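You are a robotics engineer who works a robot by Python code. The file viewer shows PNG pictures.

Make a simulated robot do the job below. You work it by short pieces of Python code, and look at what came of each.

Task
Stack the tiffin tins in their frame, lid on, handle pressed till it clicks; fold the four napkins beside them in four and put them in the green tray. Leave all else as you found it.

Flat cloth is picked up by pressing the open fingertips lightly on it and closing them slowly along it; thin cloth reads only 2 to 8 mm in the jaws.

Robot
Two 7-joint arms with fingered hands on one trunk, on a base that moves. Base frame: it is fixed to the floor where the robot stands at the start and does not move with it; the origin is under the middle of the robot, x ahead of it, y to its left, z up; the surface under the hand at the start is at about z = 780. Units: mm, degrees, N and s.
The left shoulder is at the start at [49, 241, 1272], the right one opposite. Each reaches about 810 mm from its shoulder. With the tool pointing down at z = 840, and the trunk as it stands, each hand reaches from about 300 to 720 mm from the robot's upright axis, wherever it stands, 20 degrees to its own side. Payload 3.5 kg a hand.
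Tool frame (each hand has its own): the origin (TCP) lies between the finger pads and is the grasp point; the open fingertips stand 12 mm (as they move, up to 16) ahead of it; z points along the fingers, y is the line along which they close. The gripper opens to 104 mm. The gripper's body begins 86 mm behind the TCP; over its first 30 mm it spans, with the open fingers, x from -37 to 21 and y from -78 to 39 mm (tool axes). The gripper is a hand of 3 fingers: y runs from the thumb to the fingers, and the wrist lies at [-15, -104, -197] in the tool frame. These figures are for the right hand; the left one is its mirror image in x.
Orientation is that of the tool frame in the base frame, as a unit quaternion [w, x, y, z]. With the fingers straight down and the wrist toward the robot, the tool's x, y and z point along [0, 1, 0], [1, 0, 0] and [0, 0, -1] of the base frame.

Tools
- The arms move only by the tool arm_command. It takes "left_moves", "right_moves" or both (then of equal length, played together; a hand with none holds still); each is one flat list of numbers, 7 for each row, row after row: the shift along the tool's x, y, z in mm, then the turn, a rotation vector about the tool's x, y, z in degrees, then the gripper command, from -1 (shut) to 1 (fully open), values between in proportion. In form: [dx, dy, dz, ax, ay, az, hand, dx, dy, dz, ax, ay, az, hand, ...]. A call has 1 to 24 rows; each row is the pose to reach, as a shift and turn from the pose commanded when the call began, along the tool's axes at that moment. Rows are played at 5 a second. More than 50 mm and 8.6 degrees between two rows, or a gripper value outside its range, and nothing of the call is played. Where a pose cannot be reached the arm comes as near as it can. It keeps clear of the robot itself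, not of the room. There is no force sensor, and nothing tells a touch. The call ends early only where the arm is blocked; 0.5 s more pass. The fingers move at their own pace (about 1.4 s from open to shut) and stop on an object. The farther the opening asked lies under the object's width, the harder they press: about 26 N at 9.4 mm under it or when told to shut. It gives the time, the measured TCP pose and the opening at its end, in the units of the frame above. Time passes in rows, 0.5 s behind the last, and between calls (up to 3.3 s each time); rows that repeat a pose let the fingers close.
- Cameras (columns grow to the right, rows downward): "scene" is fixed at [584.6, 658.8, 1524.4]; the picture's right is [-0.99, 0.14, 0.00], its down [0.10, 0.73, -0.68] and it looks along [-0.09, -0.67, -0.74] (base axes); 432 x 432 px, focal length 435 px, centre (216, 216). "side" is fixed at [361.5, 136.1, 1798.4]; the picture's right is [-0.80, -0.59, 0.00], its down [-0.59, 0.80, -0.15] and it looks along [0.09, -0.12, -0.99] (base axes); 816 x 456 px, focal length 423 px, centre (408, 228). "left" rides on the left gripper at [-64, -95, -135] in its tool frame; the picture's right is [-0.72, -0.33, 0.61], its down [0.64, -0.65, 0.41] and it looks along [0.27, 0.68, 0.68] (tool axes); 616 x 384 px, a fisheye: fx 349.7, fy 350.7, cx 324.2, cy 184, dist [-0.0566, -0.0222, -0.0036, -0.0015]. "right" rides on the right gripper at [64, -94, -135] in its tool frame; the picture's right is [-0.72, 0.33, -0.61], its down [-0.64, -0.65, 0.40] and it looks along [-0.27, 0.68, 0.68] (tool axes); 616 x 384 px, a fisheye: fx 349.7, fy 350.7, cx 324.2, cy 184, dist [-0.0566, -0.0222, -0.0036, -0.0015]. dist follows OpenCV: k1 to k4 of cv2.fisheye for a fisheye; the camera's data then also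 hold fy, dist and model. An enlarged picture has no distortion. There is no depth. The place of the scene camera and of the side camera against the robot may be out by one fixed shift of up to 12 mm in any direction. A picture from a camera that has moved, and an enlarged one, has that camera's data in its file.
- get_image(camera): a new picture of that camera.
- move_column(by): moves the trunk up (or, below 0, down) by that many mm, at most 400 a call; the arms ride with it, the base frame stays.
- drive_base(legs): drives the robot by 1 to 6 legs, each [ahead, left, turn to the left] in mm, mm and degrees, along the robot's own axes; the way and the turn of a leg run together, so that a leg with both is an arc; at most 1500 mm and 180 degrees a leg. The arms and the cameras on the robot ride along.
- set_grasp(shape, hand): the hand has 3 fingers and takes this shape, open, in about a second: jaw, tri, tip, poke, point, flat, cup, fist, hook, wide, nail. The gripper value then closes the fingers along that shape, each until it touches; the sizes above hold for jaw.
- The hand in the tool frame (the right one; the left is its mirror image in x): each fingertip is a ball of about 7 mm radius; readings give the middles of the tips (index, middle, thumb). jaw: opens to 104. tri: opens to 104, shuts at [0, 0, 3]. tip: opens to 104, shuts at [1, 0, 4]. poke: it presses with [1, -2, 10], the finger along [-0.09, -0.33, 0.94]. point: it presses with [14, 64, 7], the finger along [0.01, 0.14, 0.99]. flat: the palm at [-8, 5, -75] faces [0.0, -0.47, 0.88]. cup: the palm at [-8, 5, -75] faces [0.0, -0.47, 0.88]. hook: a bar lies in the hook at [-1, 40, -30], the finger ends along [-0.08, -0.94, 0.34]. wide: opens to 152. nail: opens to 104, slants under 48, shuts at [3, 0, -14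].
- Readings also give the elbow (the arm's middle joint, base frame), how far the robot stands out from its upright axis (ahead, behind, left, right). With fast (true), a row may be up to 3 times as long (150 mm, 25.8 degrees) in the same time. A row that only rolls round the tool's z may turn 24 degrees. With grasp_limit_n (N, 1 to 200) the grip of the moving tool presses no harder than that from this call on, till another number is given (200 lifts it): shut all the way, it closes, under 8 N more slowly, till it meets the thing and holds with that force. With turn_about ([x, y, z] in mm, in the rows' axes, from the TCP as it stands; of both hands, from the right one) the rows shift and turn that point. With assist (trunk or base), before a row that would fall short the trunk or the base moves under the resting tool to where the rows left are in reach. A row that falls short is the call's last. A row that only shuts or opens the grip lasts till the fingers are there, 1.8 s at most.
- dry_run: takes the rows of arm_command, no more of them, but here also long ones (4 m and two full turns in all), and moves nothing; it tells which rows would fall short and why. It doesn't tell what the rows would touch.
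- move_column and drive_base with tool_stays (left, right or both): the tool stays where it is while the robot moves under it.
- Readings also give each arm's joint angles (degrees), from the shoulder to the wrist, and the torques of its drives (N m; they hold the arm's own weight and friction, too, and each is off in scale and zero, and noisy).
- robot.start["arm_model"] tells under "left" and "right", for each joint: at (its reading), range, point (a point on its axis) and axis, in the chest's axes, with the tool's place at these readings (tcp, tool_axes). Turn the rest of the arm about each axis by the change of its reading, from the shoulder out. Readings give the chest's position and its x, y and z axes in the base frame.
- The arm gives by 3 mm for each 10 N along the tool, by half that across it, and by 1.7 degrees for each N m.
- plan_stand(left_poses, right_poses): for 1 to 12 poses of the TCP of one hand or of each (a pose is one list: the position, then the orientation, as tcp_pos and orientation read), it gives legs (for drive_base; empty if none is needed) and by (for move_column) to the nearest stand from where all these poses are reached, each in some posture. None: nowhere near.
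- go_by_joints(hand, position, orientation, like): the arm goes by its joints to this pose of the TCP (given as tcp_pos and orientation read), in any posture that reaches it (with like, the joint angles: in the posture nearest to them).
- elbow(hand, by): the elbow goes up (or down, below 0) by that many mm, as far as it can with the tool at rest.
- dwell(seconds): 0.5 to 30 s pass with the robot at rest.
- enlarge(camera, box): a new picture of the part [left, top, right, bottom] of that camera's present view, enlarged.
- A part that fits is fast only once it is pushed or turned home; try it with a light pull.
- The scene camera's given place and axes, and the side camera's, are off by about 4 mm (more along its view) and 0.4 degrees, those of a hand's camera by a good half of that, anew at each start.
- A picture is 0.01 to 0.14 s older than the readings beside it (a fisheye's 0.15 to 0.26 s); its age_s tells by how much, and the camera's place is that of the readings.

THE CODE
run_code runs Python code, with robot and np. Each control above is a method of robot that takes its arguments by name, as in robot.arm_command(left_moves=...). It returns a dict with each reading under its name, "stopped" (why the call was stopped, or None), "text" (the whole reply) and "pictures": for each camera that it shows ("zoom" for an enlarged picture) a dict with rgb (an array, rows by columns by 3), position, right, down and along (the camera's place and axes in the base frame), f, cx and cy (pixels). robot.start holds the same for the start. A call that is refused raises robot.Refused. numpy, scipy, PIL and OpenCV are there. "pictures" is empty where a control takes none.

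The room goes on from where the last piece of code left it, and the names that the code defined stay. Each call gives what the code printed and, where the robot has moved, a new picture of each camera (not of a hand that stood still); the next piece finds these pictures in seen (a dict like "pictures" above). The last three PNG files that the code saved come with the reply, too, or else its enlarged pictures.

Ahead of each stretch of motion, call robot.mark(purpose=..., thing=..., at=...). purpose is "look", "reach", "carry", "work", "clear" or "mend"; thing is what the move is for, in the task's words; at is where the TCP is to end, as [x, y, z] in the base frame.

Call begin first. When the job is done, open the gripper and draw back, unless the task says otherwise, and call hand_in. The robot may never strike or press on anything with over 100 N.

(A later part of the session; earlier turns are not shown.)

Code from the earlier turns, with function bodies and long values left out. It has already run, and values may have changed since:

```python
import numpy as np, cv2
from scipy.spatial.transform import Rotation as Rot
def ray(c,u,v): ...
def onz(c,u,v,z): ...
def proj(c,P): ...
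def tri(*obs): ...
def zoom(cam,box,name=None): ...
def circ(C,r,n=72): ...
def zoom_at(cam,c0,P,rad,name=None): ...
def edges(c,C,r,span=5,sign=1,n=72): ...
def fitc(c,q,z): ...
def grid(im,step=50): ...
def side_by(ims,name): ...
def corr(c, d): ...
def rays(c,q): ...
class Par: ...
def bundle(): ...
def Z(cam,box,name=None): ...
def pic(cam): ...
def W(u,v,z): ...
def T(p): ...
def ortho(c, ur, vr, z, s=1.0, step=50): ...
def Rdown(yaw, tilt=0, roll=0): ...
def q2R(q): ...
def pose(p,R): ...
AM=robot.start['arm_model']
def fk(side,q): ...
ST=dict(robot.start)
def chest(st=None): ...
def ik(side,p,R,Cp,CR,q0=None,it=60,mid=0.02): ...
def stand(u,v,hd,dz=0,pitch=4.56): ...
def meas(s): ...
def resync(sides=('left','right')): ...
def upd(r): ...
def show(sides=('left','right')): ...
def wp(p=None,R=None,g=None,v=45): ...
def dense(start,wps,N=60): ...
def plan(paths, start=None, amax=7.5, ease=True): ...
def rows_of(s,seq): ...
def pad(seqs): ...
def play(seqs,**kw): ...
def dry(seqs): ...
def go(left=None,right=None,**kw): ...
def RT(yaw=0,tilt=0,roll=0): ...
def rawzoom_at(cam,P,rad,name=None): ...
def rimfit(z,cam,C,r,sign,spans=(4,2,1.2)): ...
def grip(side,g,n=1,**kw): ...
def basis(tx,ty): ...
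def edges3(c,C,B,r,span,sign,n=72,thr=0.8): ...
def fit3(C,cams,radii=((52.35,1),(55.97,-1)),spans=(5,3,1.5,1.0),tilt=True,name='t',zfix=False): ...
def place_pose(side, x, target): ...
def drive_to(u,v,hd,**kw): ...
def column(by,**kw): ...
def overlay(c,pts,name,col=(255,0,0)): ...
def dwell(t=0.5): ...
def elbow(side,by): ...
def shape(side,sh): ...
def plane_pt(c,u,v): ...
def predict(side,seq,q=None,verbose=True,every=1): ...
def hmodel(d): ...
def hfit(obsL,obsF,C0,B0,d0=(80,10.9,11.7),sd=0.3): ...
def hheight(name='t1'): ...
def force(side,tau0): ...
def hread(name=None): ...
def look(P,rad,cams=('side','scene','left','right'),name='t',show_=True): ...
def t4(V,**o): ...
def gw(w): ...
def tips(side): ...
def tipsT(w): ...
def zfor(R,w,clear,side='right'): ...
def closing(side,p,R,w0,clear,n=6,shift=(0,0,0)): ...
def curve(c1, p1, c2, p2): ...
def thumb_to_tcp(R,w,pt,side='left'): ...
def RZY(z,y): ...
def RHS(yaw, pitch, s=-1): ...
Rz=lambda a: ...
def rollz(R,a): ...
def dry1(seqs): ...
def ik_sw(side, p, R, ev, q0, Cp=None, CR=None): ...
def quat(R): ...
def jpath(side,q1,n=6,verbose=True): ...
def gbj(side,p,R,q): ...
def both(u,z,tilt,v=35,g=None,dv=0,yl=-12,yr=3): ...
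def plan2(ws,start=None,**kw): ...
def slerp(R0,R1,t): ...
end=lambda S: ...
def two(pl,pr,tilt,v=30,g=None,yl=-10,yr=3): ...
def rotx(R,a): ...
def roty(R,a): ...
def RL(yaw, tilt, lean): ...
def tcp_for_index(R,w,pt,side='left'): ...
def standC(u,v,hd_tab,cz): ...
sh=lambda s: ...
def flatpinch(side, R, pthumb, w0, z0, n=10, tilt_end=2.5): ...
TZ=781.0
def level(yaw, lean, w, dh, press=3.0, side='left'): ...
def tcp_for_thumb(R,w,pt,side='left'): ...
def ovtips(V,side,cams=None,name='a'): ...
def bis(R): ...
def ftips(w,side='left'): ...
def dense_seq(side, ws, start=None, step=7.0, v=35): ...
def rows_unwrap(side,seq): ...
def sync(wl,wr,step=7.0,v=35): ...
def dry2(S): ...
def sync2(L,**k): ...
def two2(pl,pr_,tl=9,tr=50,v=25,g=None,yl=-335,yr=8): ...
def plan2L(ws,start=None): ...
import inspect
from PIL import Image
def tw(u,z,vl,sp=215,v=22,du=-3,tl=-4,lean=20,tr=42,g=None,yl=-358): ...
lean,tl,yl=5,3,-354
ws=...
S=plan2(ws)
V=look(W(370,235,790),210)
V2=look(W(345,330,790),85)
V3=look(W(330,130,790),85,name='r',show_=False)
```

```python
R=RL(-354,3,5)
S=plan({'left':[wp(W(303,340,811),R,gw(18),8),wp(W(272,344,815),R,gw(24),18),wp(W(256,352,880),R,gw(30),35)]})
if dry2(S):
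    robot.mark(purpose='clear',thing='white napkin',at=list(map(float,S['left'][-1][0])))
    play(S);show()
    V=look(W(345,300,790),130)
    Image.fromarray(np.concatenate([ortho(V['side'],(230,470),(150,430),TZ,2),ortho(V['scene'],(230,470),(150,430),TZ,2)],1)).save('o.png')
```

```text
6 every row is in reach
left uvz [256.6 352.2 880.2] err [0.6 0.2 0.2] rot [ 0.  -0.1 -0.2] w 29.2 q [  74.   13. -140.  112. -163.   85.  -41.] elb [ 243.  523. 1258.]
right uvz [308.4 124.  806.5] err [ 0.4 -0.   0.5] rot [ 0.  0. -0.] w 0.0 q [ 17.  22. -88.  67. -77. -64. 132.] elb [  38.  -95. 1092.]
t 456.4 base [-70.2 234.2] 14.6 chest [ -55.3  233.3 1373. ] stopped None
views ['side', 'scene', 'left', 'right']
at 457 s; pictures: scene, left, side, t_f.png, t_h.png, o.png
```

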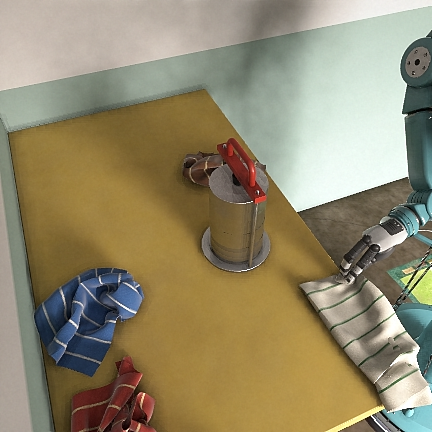

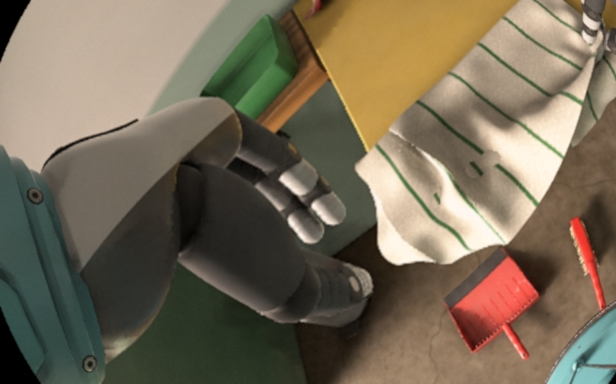

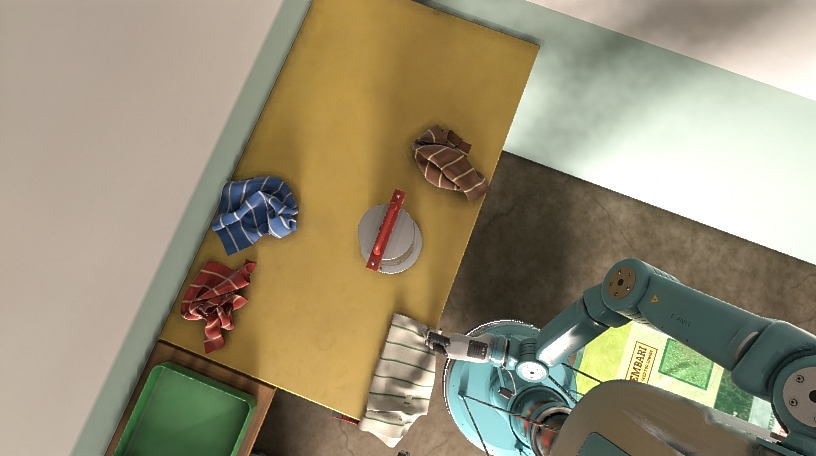

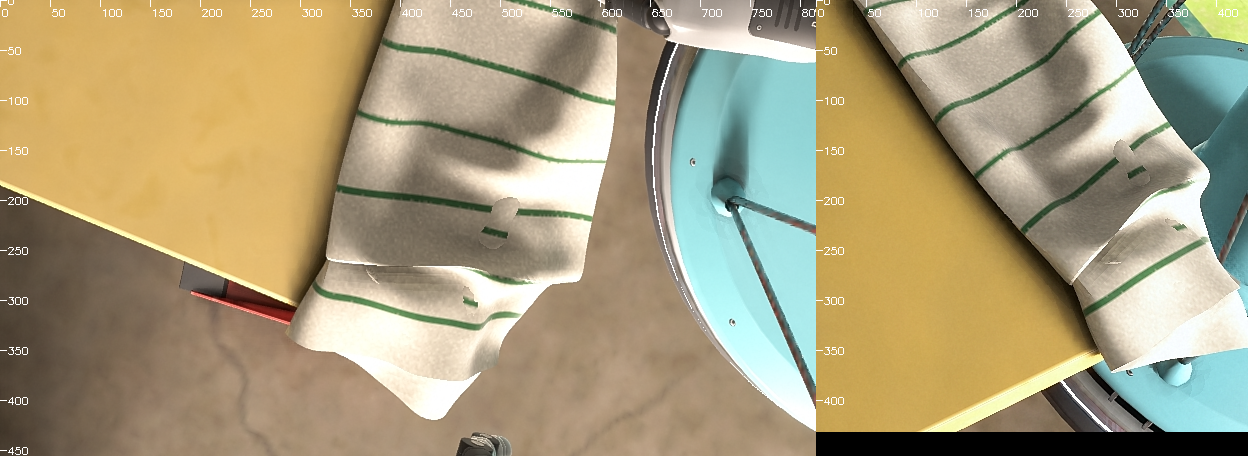

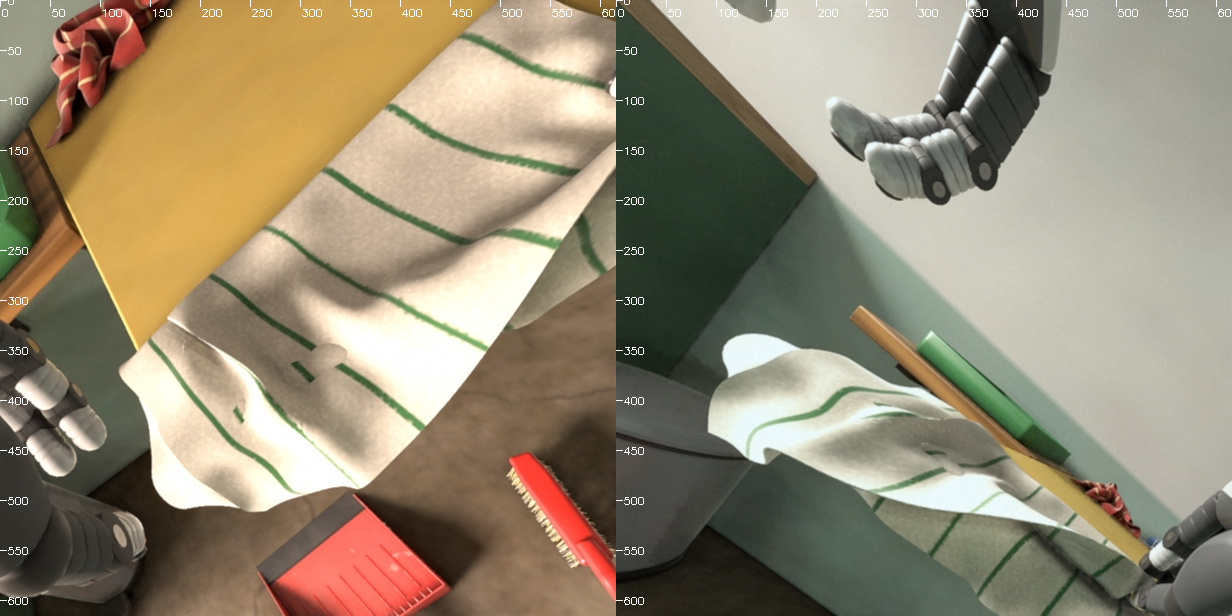

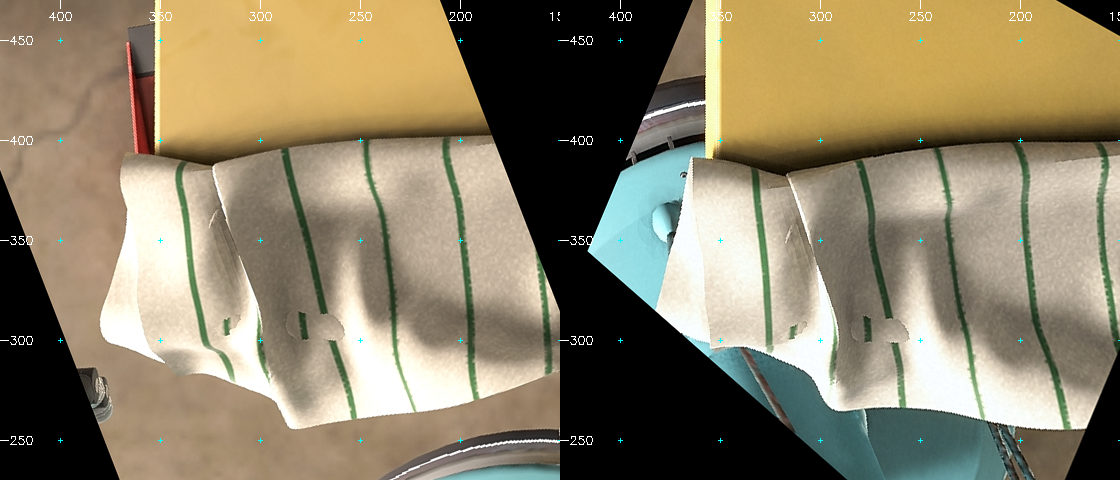

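```python
print(np.array(AM['left']['range']));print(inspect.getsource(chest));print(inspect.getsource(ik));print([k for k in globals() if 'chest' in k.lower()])
Cp,CR=chest();print(T(Cp),CR.round(3))
print('shoulder',T(CR@fk('left',ST['left_joint angles'])[2][1]+Cp))
rng=np.random.default_rng(0)
def sols(side,p,R,Cp=None,CR=None,n=30):
    if Cp is None: Cp,CR=chest()
    rg=np.array(AM[side]['range']);out=[]
    for i in range(n):
        q0=rg[:,0]+rng.random(7)*(rg[:,1]-rg[:,0]);q,e,mg,pts=ik(side,p,R,Cp,CR,q0=q0)
        if e<2 and not any(np.abs(q-o[0]).max()<25 for o in out): out.append((q,e,mg,pts))
    for q,e,mg,pts in sorted(out,key=lambda o:-o[2]): print(q.round(),'mg',round(mg),'elb',T(pts[3]).round(),'wr',T(pts[5]).round())
    return out
for yaw,t in[(-75,45),(-90,40)]:
    print(yaw,t);o=sols('left',W(322,352,785),RT(yaw,t))
```

```text
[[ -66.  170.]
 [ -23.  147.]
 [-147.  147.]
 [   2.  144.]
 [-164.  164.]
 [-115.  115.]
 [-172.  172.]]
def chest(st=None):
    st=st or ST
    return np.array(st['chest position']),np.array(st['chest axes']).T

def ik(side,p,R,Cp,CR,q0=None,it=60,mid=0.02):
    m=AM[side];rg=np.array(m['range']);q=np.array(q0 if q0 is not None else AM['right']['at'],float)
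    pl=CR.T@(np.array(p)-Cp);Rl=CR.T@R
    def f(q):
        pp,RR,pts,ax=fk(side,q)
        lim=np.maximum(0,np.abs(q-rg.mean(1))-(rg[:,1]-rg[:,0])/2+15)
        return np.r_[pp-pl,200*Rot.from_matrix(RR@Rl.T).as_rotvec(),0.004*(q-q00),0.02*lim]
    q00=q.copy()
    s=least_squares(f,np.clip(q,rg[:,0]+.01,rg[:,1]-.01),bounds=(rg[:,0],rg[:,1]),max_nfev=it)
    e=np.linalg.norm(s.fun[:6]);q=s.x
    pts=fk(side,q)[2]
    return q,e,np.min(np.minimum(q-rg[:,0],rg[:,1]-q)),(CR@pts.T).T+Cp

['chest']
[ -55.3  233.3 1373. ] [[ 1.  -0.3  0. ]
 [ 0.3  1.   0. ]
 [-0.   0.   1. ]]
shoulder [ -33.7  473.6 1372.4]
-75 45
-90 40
at 457 s; pictures: none, as the robot has not moved
```

```python
def chest_at(z,base=None,hd=None):
    x,y,h=ST['robot x, y, heading']
    if base is not None: x,y=W(*base,0)[:2]
    if hd is not None: h=hd
    fw=np.interp(z,[1000,1102,1134,1211,1291,1372,1500],[115,79,66,46,27,15,5])
    Rz=Rot.from_euler('z',h,degrees=True).as_matrix()
    return np.array([x,y,z])+Rz@[fw,0,0],Rz
for cz in(1270,1200):
  C=chest_at(cz)
  for yaw,t in[(-75,45),(-90,40)]:
    print(cz,yaw,t);o=sols('left',W(322,352,785),RT(yaw,t),*C,n=20)
  print('end');o=sols('left',W(322,112,800),RT(-90,0),*C,n=20)
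  print('near edge');o=sols('left',W(292,170,780),RT(-10,55),*C,n=20)
```

```text
1270 -75 45
[ 30.  41. -80.  64.   0.  51.  36.] mg 62 elb [ 114.  647. 1058.] wr [281. 562. 851.]
[ 13.  33. -43.  64. -38.  56.  56.] mg 56 elb [  65.  621. 1018.] wr [281. 562. 851.]
[  5.  19. -13.  64. -69.  70.  68.] mg 42 elb [ 36. 566. 986.] wr [281. 562. 851.]
[   4.   10.    3.   64.   96.  -79. -110.] mg 33 elb [ 34. 528. 976.] wr [281. 562. 851.]
[  41.   40. -101.   64. -159.  -53. -155.] mg 5 elb [ 145.  647. 1080.] wr [281. 562. 851.]
[ 58. -11. 137.  64. 138. 110.  15.] mg 5 elb [ 226.  432. 1092.] wr [281. 562. 851.]
1270 -90 40
[ 30.  34. -65.  55. -33.  64.  56.] mg 51 elb [ 130.  619. 1047.] wr [337. 559. 869.]
[  16.   20.  -19.   55.  105.  -81. -112.] mg 34 elb [  91.  566. 1002.] wr [337. 559. 869.]
[  16.    3.   16.   55. -109.   99.   68.] mg 16 elb [ 92. 495. 988.] wr [337. 559. 869.]
[  32.   34.  -68.   55.  151.  -64. -126.] mg 13 elb [ 133.  620. 1051.] wr [337. 559. 869.]
[  60.   30. -134.   55.   33.   65.   25.] mg 13 elb [ 210.  603. 1115.] wr [337. 559. 869.]
[  58.   31. -128.   55. -152.  -63. -152.] mg 12 elb [ 204.  608. 1110.] wr [337. 559. 869.]
[ 61.  -8. 140.  55. 119. 104.  16.] mg 7 elb [ 238.  449. 1107.] wr [337. 559. 869.]
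end
[  61.    2. -103.   67.   84.  -32.  -27.] mg 25 elb [ 244.  452. 1116.] wr [337. 216. 997.]
[ 43.   1. -75.  67.  63. -50. -35.] mg 24 elb [ 197.  452. 1055.] wr [337. 216. 997.]
[  52.    3.  -89.   67. -107.   42.  149.] mg 23 elb [ 222.  457. 1084.] wr [337. 217. 997.]
[ 27.  -8. -46.  67.  41. -66. -50.] mg 15 elb [ 137.  411. 1016.] wr [337. 216. 997.]
[  83.  -14. -147.   67. -164.   -9.  -97.] mg 0 elb [ 267.  381. 1213.] wr [337. 218. 997.]
near edge
[  6.  -0. -79.  59.  83.  71. -57.] mg 23 elb [ 20. 444. 971.] wr [ 76. 223. 808.]
[   4.   -1.  -76.   59. -101.  -69.  123.] mg 22 elb [ 13. 442. 970.] wr [ 76. 223. 808.]
[  -8.   -7.  -51.   59. -129.  -56.  130.] mg 16 elb [-39. 417. 974.] wr [ 76. 223. 808.]
1200 -75 45
[  6.  42. -37.  88. -42.  47.  69.] mg 56 elb [ 49. 664. 969.] wr [281. 562. 851.]
[ -4.  11.   5.  88.  95. -79. -94.] mg 34 elb [  8. 536. 904.] wr [281. 562. 851.]
[  56.   51. -115.   88.   34.   44.   16.] mg 32 elb [ 169.  691. 1072.] wr [281. 562. 851.]
[   7.   44.  -40.   88.  140.  -46. -112.] mg 24 elb [ 54. 668. 974.] wr [281. 562. 851.]
[  53.   52. -111.   88. -150.  -43. -161.] mg 11 elb [ 163.  693. 1067.] wr [281. 562. 851.]
1200 -90 40
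[ 41.  49. -84.  81. -17.  50.  56.] mg 63 elb [ 150.  682. 1038.] wr [337. 559. 869.]
[  16.   39.  -40.   81.  126.  -63. -103.] mg 38 elb [ 93. 650. 971.] wr [337. 559. 869.]
[  6.  14.  -0.  81. -89.  91.  87.] mg 24 elb [ 61. 546. 912.] wr [337. 559. 869.]
[  31.   47.  -67.   81.  149.  -53. -115.] mg 15 elb [ 128.  676. 1014.] wr [337. 559. 869.]
[  72.   41. -134.   81.   30.   53.   25.] mg 13 elb [ 224.  656. 1106.] wr [337. 559. 869.]
[ 75. -14. 142.  81. 113. 111.   6.] mg 4 elb [ 282.  414. 1102.] wr [337. 559. 869.]
[  65.   45. -123.   81. -161.  -50. -148.] mg 3 elb [ 206.  668. 1090.] wr [337. 559. 869.]
end
[ 38.   2. -62.  84.  51. -68. -29.] mg 25 elb [197. 457. 969.] wr [337. 216. 997.]
[  81.    2. -119.   84.   87.  -23.   -6.] mg 25 elb [ 297.  455. 1138.] wr [337. 216. 997.]
[  40.    3.  -65.   84. -126.   65.  153.] mg 19 elb [206. 463. 977.] wr [337. 217. 997.]
[  94.   -9. -139.   84.  -50.    5.  150.] mg 8 elb [ 296.  404. 1201.] wr [337. 217. 997.]
near edge
[ -7.   4. -66.  83.  75.  59. -73.] mg 27 elb [-23. 469. 898.] wr [ 76. 223. 808.]
[ -15.   -1.  -54.   83. -118.  -50.  111.] mg 22 elb [-60. 448. 905.] wr [ 76. 223. 808.]
[-25. -11. -38.  83.  34.  38. -54.] mg 12 elb [-105.  401.  926.] wr [ 76. 223. 808.]
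[  37.   -0. -125.   83.  -51. -106.  116.] mg 9 elb [169. 446. 949.] wr [ 76. 223. 808.]
at 457 s; pictures: none, as the robot has not moved
```

```python
Rp=RT(-82,44);Pp=W(300,440,935)
q,e,mg,pts=ik('left',Pp,Rp,*chest(),q0=np.array([35,42,-85,70,-5,52,40.]));print(q.round(),e,mg,T(pts[3]))
o=jpath('left',q,9)
```

```text
[ 39.  52. -84.  66.  -4.  64.  44.] 0.00012033643958751387 50.977592192852484 [  97.2  691.6 1207.7]
0.0 tcp [257. 353. 880.] elb [ 243.  522. 1258.] wr [ 143.  338. 1072.]
0.12 tcp [227. 392. 851.] elb [ 230.  545. 1242.] wr [ 170.  339. 1061.]
0.25 tcp [185. 413. 835.] elb [ 215.  567. 1227.] wr [ 200.  352. 1050.]
0.38 tcp [147. 415. 833.] elb [ 198.  589. 1216.] wr [ 229.  376. 1038.]
0.5 tcp [126. 402. 843.] elb [ 180.  611. 1207.] wr [ 255.  412. 1025.]
0.62 tcp [131. 384. 860.] elb [ 160.  633. 1202.] wr [ 275.  460. 1014.]
0.75 tcp [166. 375. 883.] elb [ 139.  653. 1200.] wr [ 288.  518. 1006.]
0.88 tcp [226. 390. 907.] elb [ 118.  673. 1202.] wr [ 291.  583. 1002.]
1.0 tcp [300. 440. 935.] elb [  97.  692. 1208.] wr [ 285.  652. 1004.]
at 457 s; pictures: none, as the robot has not moved
```

```python
robot.mark(purpose='reach',thing='white napkin',at=list(map(float,W(322,352,785))))
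gbj('left',Pp,Rp,q)
column(-125,tool_stays='right');show()
V=look(W(330,350,780),90)
```

```text
left uvz [300.  439.9 810.6] err [0. 0. 0.] rot [0. 0. 0.] w 29.5 q [ 29.  54. -64.  72. -17.  62.  51.] elb [  83.  701. 1067.]
right uvz [308.1 123.6 808. ] err [0. 0. 0.] rot [0. 0. 0.] w 0.0 q [ 19.  38. -84. 108. -67. -69. 105.] elb [  47. -171.  997.]
t 462.9 base [-70.2 234.2] 14.6 chest [ -32.2  233.3 1246.6] stopped None
views ['side', 'scene', 'left', 'right']
at 463 s; pictures: scene, left, side, t_f.png, t_h.png
```

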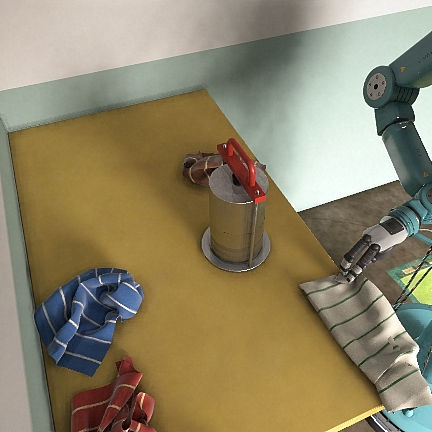

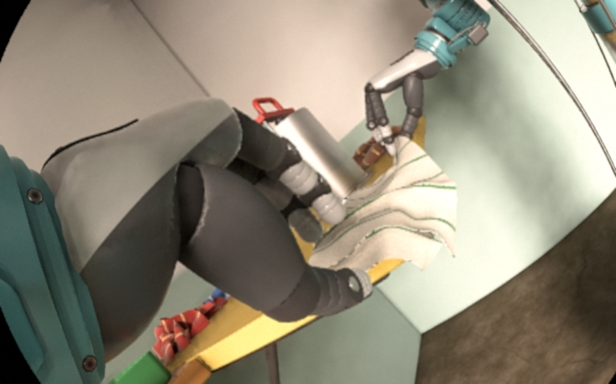

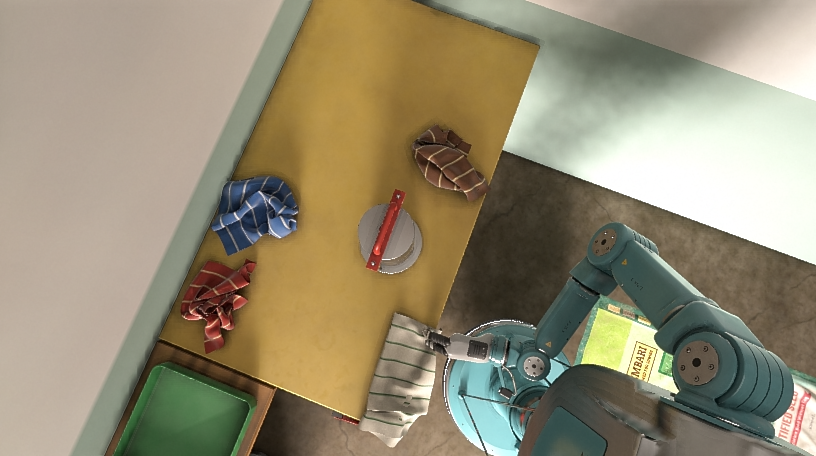

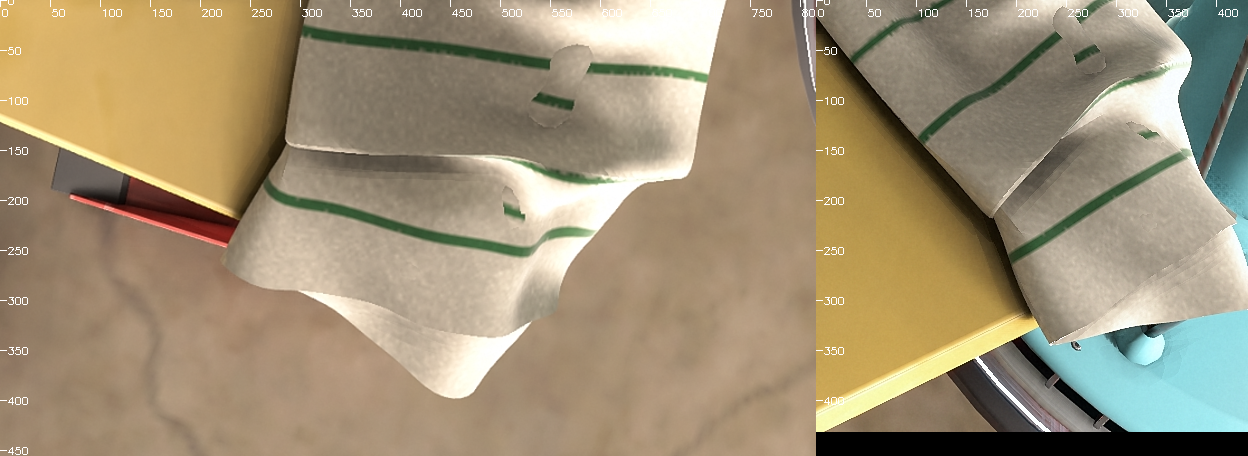

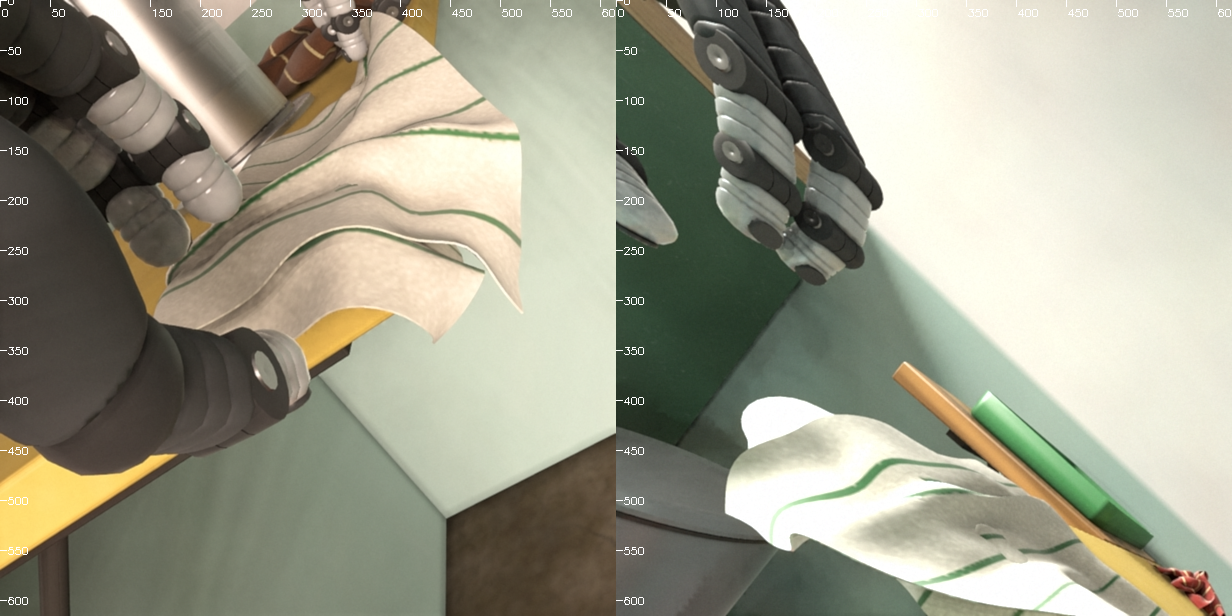

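```python
print('top');curve(V['left'],[(200,325),(250,290),(300,245),(350,227),(420,240),(465,245),(522,313)],V['side'],[(225,262),(245,283),(265,288),(330,295),(400,318),(450,335),(480,337),(530,320),(560,300),(562,280)])
print('top/scene');curve(V['left'],[(200,325),(250,290),(300,245),(350,227),(420,240)],V['scene'],[(236,345),(280,317),(330,280),(380,245),(419,222)])
print('bot');curve(V['left'],[(280,335),(320,315),(350,308),(400,315),(437,343)],V['side'],[(265,288),(300,292),(340,320),(380,352),(420,385),(450,398),(475,385),(500,350),(530,322)])
print('stripe7');curve(V['left'],[(175,285),(220,248),(280,212),(350,192),(410,212)],V['side'],[(268,187),(300,203),(350,210),(420,232),(480,246),(525,252),(555,235),(592,232)])
```

```text
top
(200, 325) [358.6 363.1 786.8] 0.1
(250, 290) [337.2 361.2 786. ] 0.0
(300, 245) [314.7 359.3 787.7] 0.0
(350, 227) [299.9 355.6 782.2] 0.0
(420, 240) [287.2 351.9 765.4] 0.1
(465, 245) [279.2 346.2 754.4] 0.0
(522, 313) [277.7 354.7 730.8] 0.0
top/scene
(200, 325) [359.3 362.1 786.5] 0.1
(250, 290) [338.2 359.3 785.5] 0.0
(300, 245) [315.9 357.  787.1] 0.1
(350, 227) [300.  355.4 782.1] 0.0
(420, 240) [287.1 352.5 765.5] 0.1
bot
(280, 335) [331.3 377.4 773.8] 0.1
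(320, 315) [314.6 382.3 773.6] 0.0
(350, 308) [305.7 383.4 770.8] 0.0
(400, 315) [297.2 380.4 760.3] 0.0
(437, 343) [294.5 380.3 748. ] 0.0
stripe7
(175, 285) [372.8 334.8 797.2] 0.1
(220, 248) [350.9 330.9 797.2] 0.2
(280, 212) [325.3 329.  794. ] 0.1
(350, 192) [301.8 327.2 784.6] 0.1
(410, 212) [291.4 325.2 766.6] 0.0
at 463 s; pictures: none, as the robot has not moved
```

```python
R=RT(-86,50)
def wi(u,v,z,w,sp,R_=None,side='left'):
    R_=R if R_ is None else R_
    return wp(tcp_for_index(R_,w,W(u,v,z),side),R_,gw(w),sp)
S=plan({'left':[wi(308,375,812,55,25),wi(308,338,807,50,20),wi(309,331,789,35,8),wi(331,348,789,35,7)]})
for p,R_,g in S['left']:
    print(T(p+ftips((g+1)*52)@R_.T).round().tolist())
if dry2(S):
    robot.mark(purpose='work',thing='white napkin',at=list(map(float,S['left'][-1][0])))
    play(S);show();print(T(tips('left')).round(1))
    V=look(W(330,350,780),90)
```

```text
[[302.0, 407.0, 819.0], [318.0, 409.0, 819.0], [303.0, 447.0, 779.0]]
[[307.0, 383.0, 813.0], [324.0, 385.0, 814.0], [310.0, 429.0, 762.0]]
[[308.0, 362.0, 811.0], [325.0, 364.0, 811.0], [311.0, 408.0, 758.0]]
[[308.0, 343.0, 808.0], [325.0, 345.0, 809.0], [311.0, 387.0, 758.0]]
[[308.0, 334.0, 802.0], [325.0, 336.0, 802.0], [311.0, 375.0, 756.0]]
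[[308.0, 332.0, 793.0], [325.0, 333.0, 794.0], [312.0, 367.0, 753.0]]
[[312.0, 332.0, 789.0], [329.0, 334.0, 789.0], [316.0, 366.0, 751.0]]
[[318.0, 336.0, 789.0], [335.0, 337.0, 789.0], [322.0, 369.0, 751.0]]
[[324.0, 340.0, 789.0], [341.0, 342.0, 789.0], [327.0, 374.0, 751.0]]
[[329.0, 345.0, 789.0], [346.0, 347.0, 789.0], [332.0, 379.0, 751.0]]
[[331.0, 348.0, 789.0], [348.0, 349.0, 789.0], [335.0, 381.0, 751.0]]
11 every row is in reach
left uvz [335.7 366.4 772.9] err [ 0.  -0.8  0.1] rot [-0.1 -0.3  0.1] w 36.1 q [ 36.  31. -66.  44. -20.  75.  47.] elb [ 138.  607. 1017.]
right uvz [308.2 123.7 807.4] err [ 0.1  0.1 -0.6] rot [0. 0. 0.] w 0.0 q [ 19.  38. -84. 108. -67. -69. 105.] elb [  46. -170.  997.]
t 465.3 base [-70.2 234.2] 14.6 chest [ -32.1  233.3 1246.6] stopped None
[[410.6 248.2 790.1]
 [427.6 245.  790. ]
 [422.9 278.6 752.4]]
views ['side', 'scene', 'left', 'right']
at 466 s; pictures: scene, left, side, t_f.png, t_h.png
```

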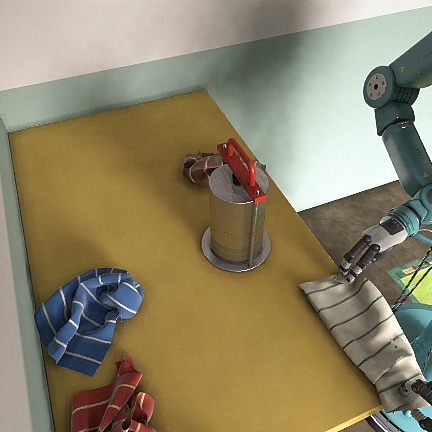

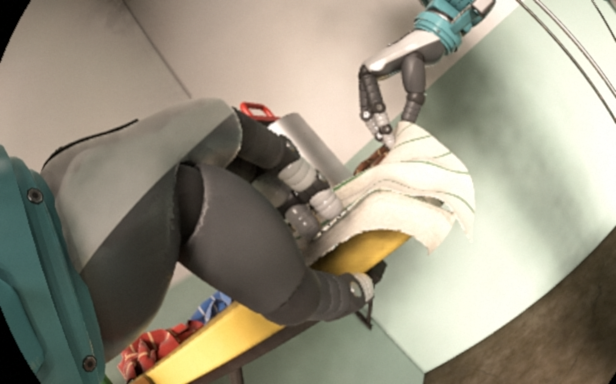

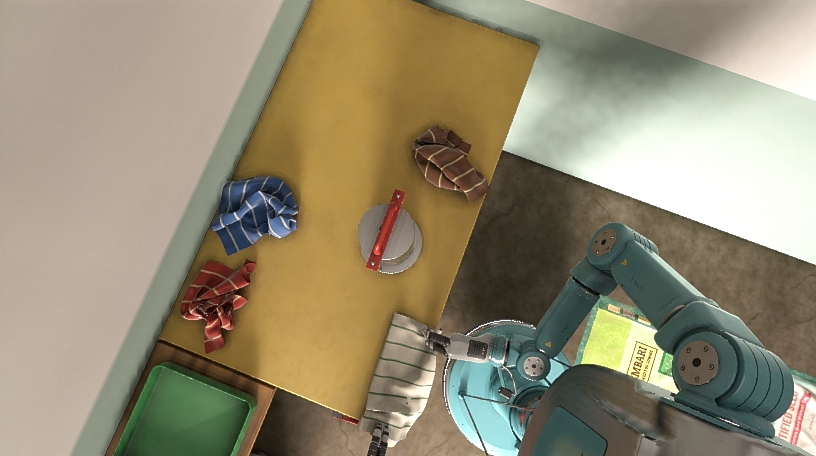

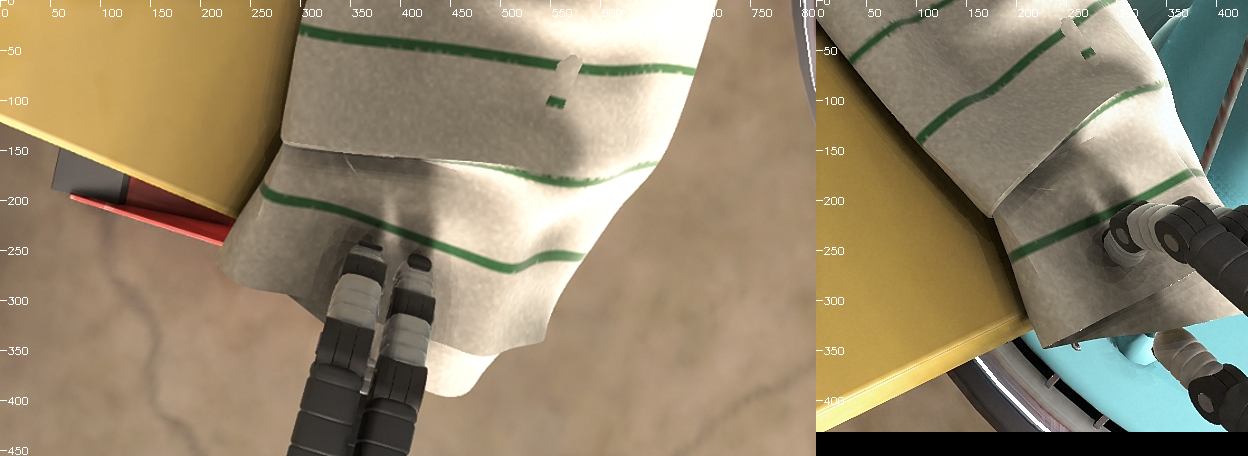

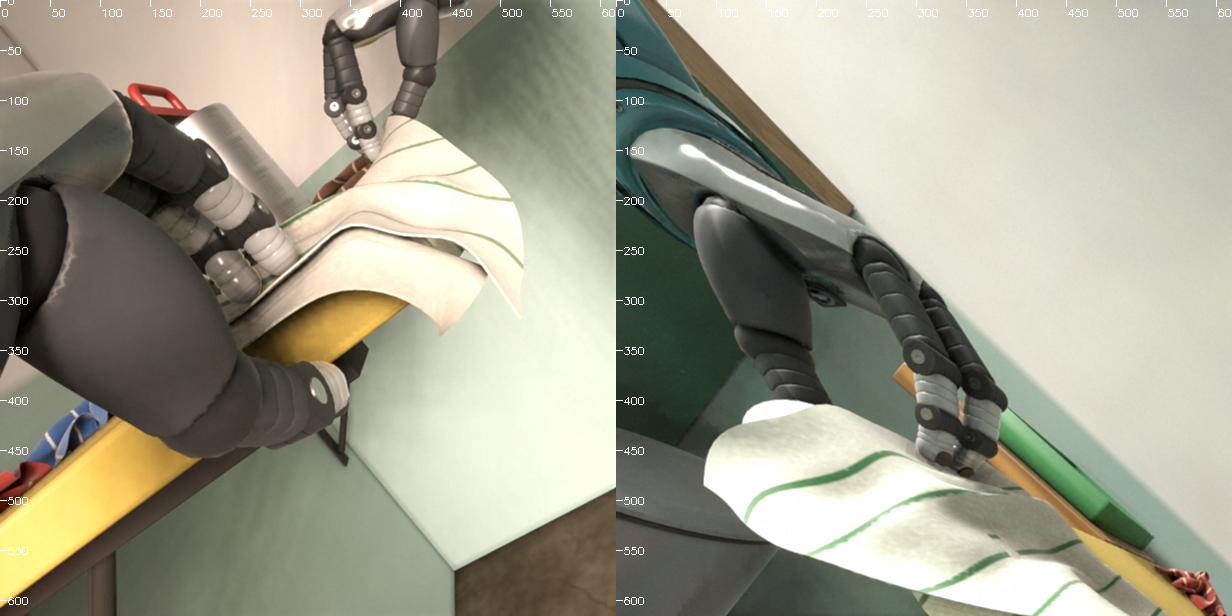

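```python
S=plan({'left':[wi(326,345,797,35,9),wi(312,335,796,35,12),wi(311,334,786.3,35,6),wi(331,347,786.3,35,7)]})
robot.mark(purpose='work',thing='white napkin',at=list(map(float,S['left'][-1][0])))
play(S);show();print(tips('left').round(1))
V=look(W(330,350,780),90)
```

```text
left uvz [335.6 365.5 770.7] err [-0.1 -0.7  0.6] rot [-0.2 -0.4  0.1] w 35.4 q [ 36.  30. -66.  42. -20.  76.  46.] elb [ 139.  603. 1015.]
right uvz [307.9 123.8 807.4] err [-0.2  0.1 -0.6] rot [0. 0. 0.] w 0.0 q [ 19.  38. -84. 108. -67. -69. 105.] elb [  46. -170.  996.]
t 468.1 base [-70.2 234.2] 14.6 chest [ -32.5  233.2 1246.6] stopped None
[[331.  346.3 787.9]
 [348.2 347.7 787.9]
 [335.  378.8 750.2]]
views ['side', 'scene', 'left', 'right']
at 469 s; pictures: scene, side, t_f.png, t_h.png
```

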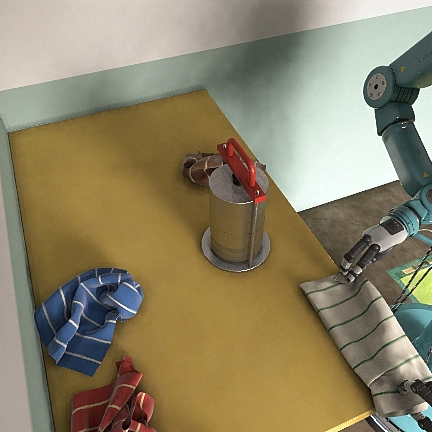

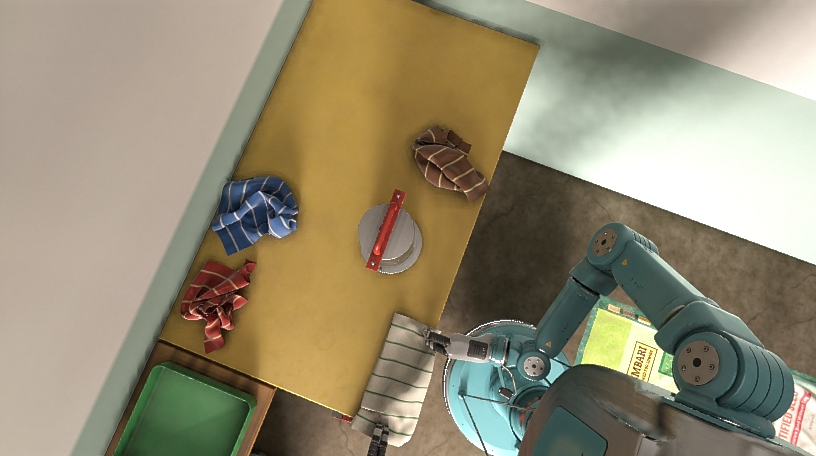

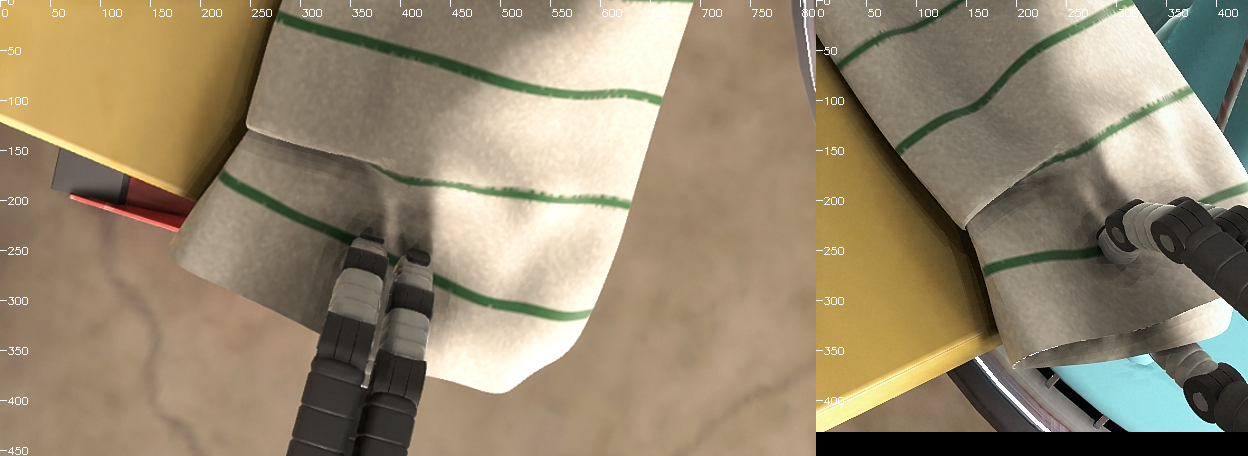

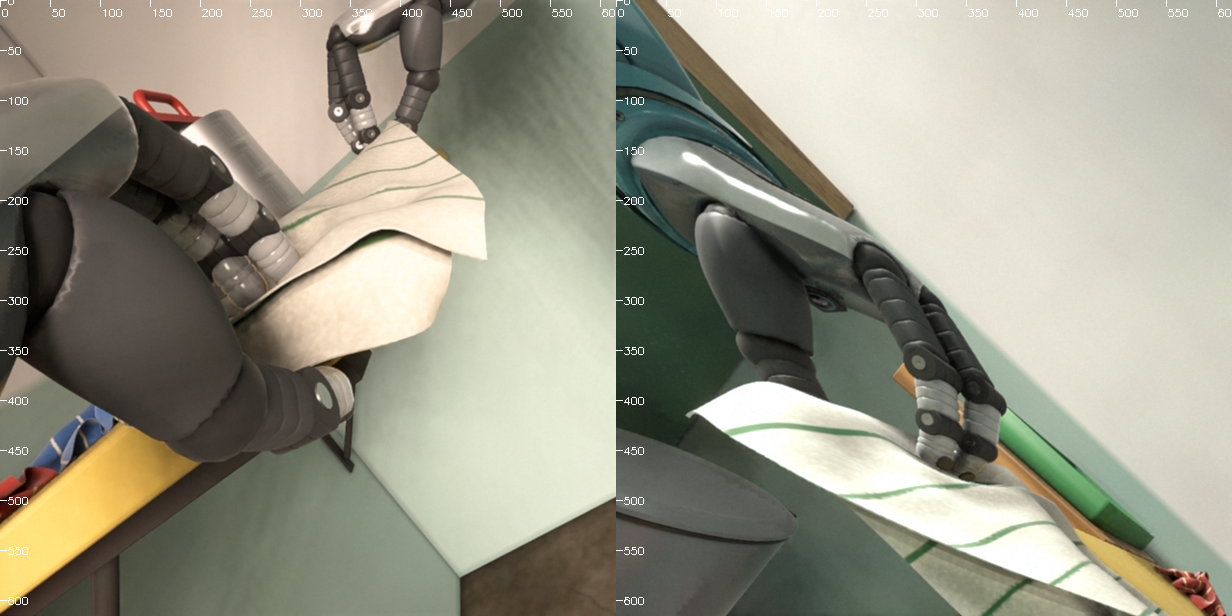

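```python
print('bot');curve(V['left'],[(275,369),(330,358),(380,347),(420,335),(440,310),(452,255)],V['scene'],[(200,368),(260,362),(320,353),(380,343),(400,338),(412,328),(418,305)])
print('top');curve(V['left'],[(240,318),(290,280),(340,250),(390,230),(450,248),(487,260)],V['side'],[(172,258),(185,272),(250,300),(320,333),(430,378),(500,393),(530,375),(570,350),(590,315)])
Image.fromarray(np.concatenate([ortho(V['side'],(250,430),(270,420),TZ+4,3,25),ortho(V['scene'],(250,430),(270,420),TZ+4,3,25)],1)).save('o.png')
```

```text
bot
(275, 369) [340.  381.3 765.7] 0.1
(330, 358) [323.7 383.3 759.1] 0.0
(380, 347) [311.1 382.  753.2] 0.0
(420, 335) [301.9 376.9 748.4] 0.1
(440, 310) [296.4 374.2 748.3] 3.0
(452, 255) [290.9 373.2 753.8] 10.6
top
(240, 318) [341.2 375.7 783.4] 0.0
(290, 280) [320.6 376.  782.3] 0.1
(340, 250) [303.7 375.2 779.7] 0.0
(390, 230) [289.4 374.4 775.1] 0.1
(450, 248) [281.2 370.9 761. ] 0.0
(487, 260) [276.3 368.9 752.1] 0.0
at 469 s; pictures: o.png
```

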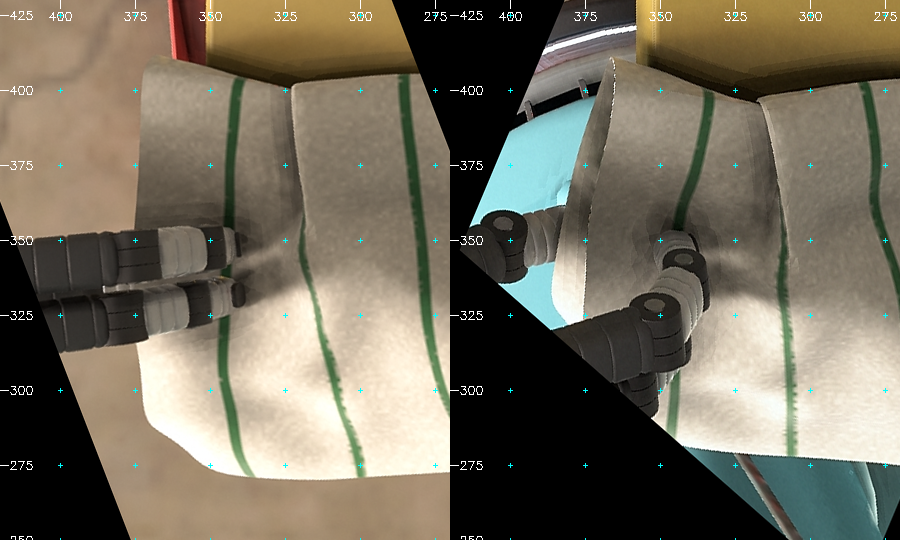

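```python
rows=[]
for t in np.linspace(0,1,6)[1:]:
    w=35*(1-t);rows.append((tcp_for_index(R,w,W(331,347+3*t,786.3+3.2*t),'left'),R,gw(w)))
robot.mark(purpose='reach',thing='white napkin',at=list(map(float,rows[-1][0])))
play({'left':rows+[rows[-1]]},grasp_limit_n=12);print(tips('left').round(1))
Rr=RT(8,42)
S=plan({'right':[wp(W(304,124,809),Rr,gw(20),7),wp(W(272,120,830),Rr,gw(26),20),wp(W(235,0,900),RT(8,42),gw(30),45)]})
pr=predict('right',S['right'],verbose=False);print([round(p[4]) for p in pr])
if dry2(S):
    robot.mark(purpose='clear',thing='white napkin',at=list(map(float,S['right'][-1][0])))
    play(S)
show()
V=look(W(350,235,790),190)
Image.fromarray(np.concatenate([ortho(V['side'],(230,470),(50,430),TZ+4,1.6),ortho(V['scene'],(230,470),(50,430),TZ+4,1.6)],1)).save('o.png')
```

```text
[[331.6 348.5 791.9]
 [347.5 350.3 794.1]
 [335.4 361.  782.2]]
[188, 194, 205, 213, 213, 205, 194, 190]
8 every row is in reach
left uvz [336.4 358.  786.4] err [-0.   0.1 -0.3] rot [-0.1 -0.3  0. ] w 8.7 q [ 36.  34. -66.  51. -20.  71.  49.] elb [ 133.  619. 1022.]
right uvz [234.7   0.3 899.4] err [-0.3  0.3 -0.6] rot [0.1 0.  0.2] w 31.2 q [ 11.  71. -86. 135. -75. -72. 113.] elb [  -1. -283. 1120.]
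t 472.9 base [-70.2 234.3] 14.6 chest [ -32.4  233.3 1247.3] stopped None
views ['side', 'scene', 'left', 'right']
at 473 s; pictures: scene, right, left, side, t_f.png, t_h.png, o.png
```

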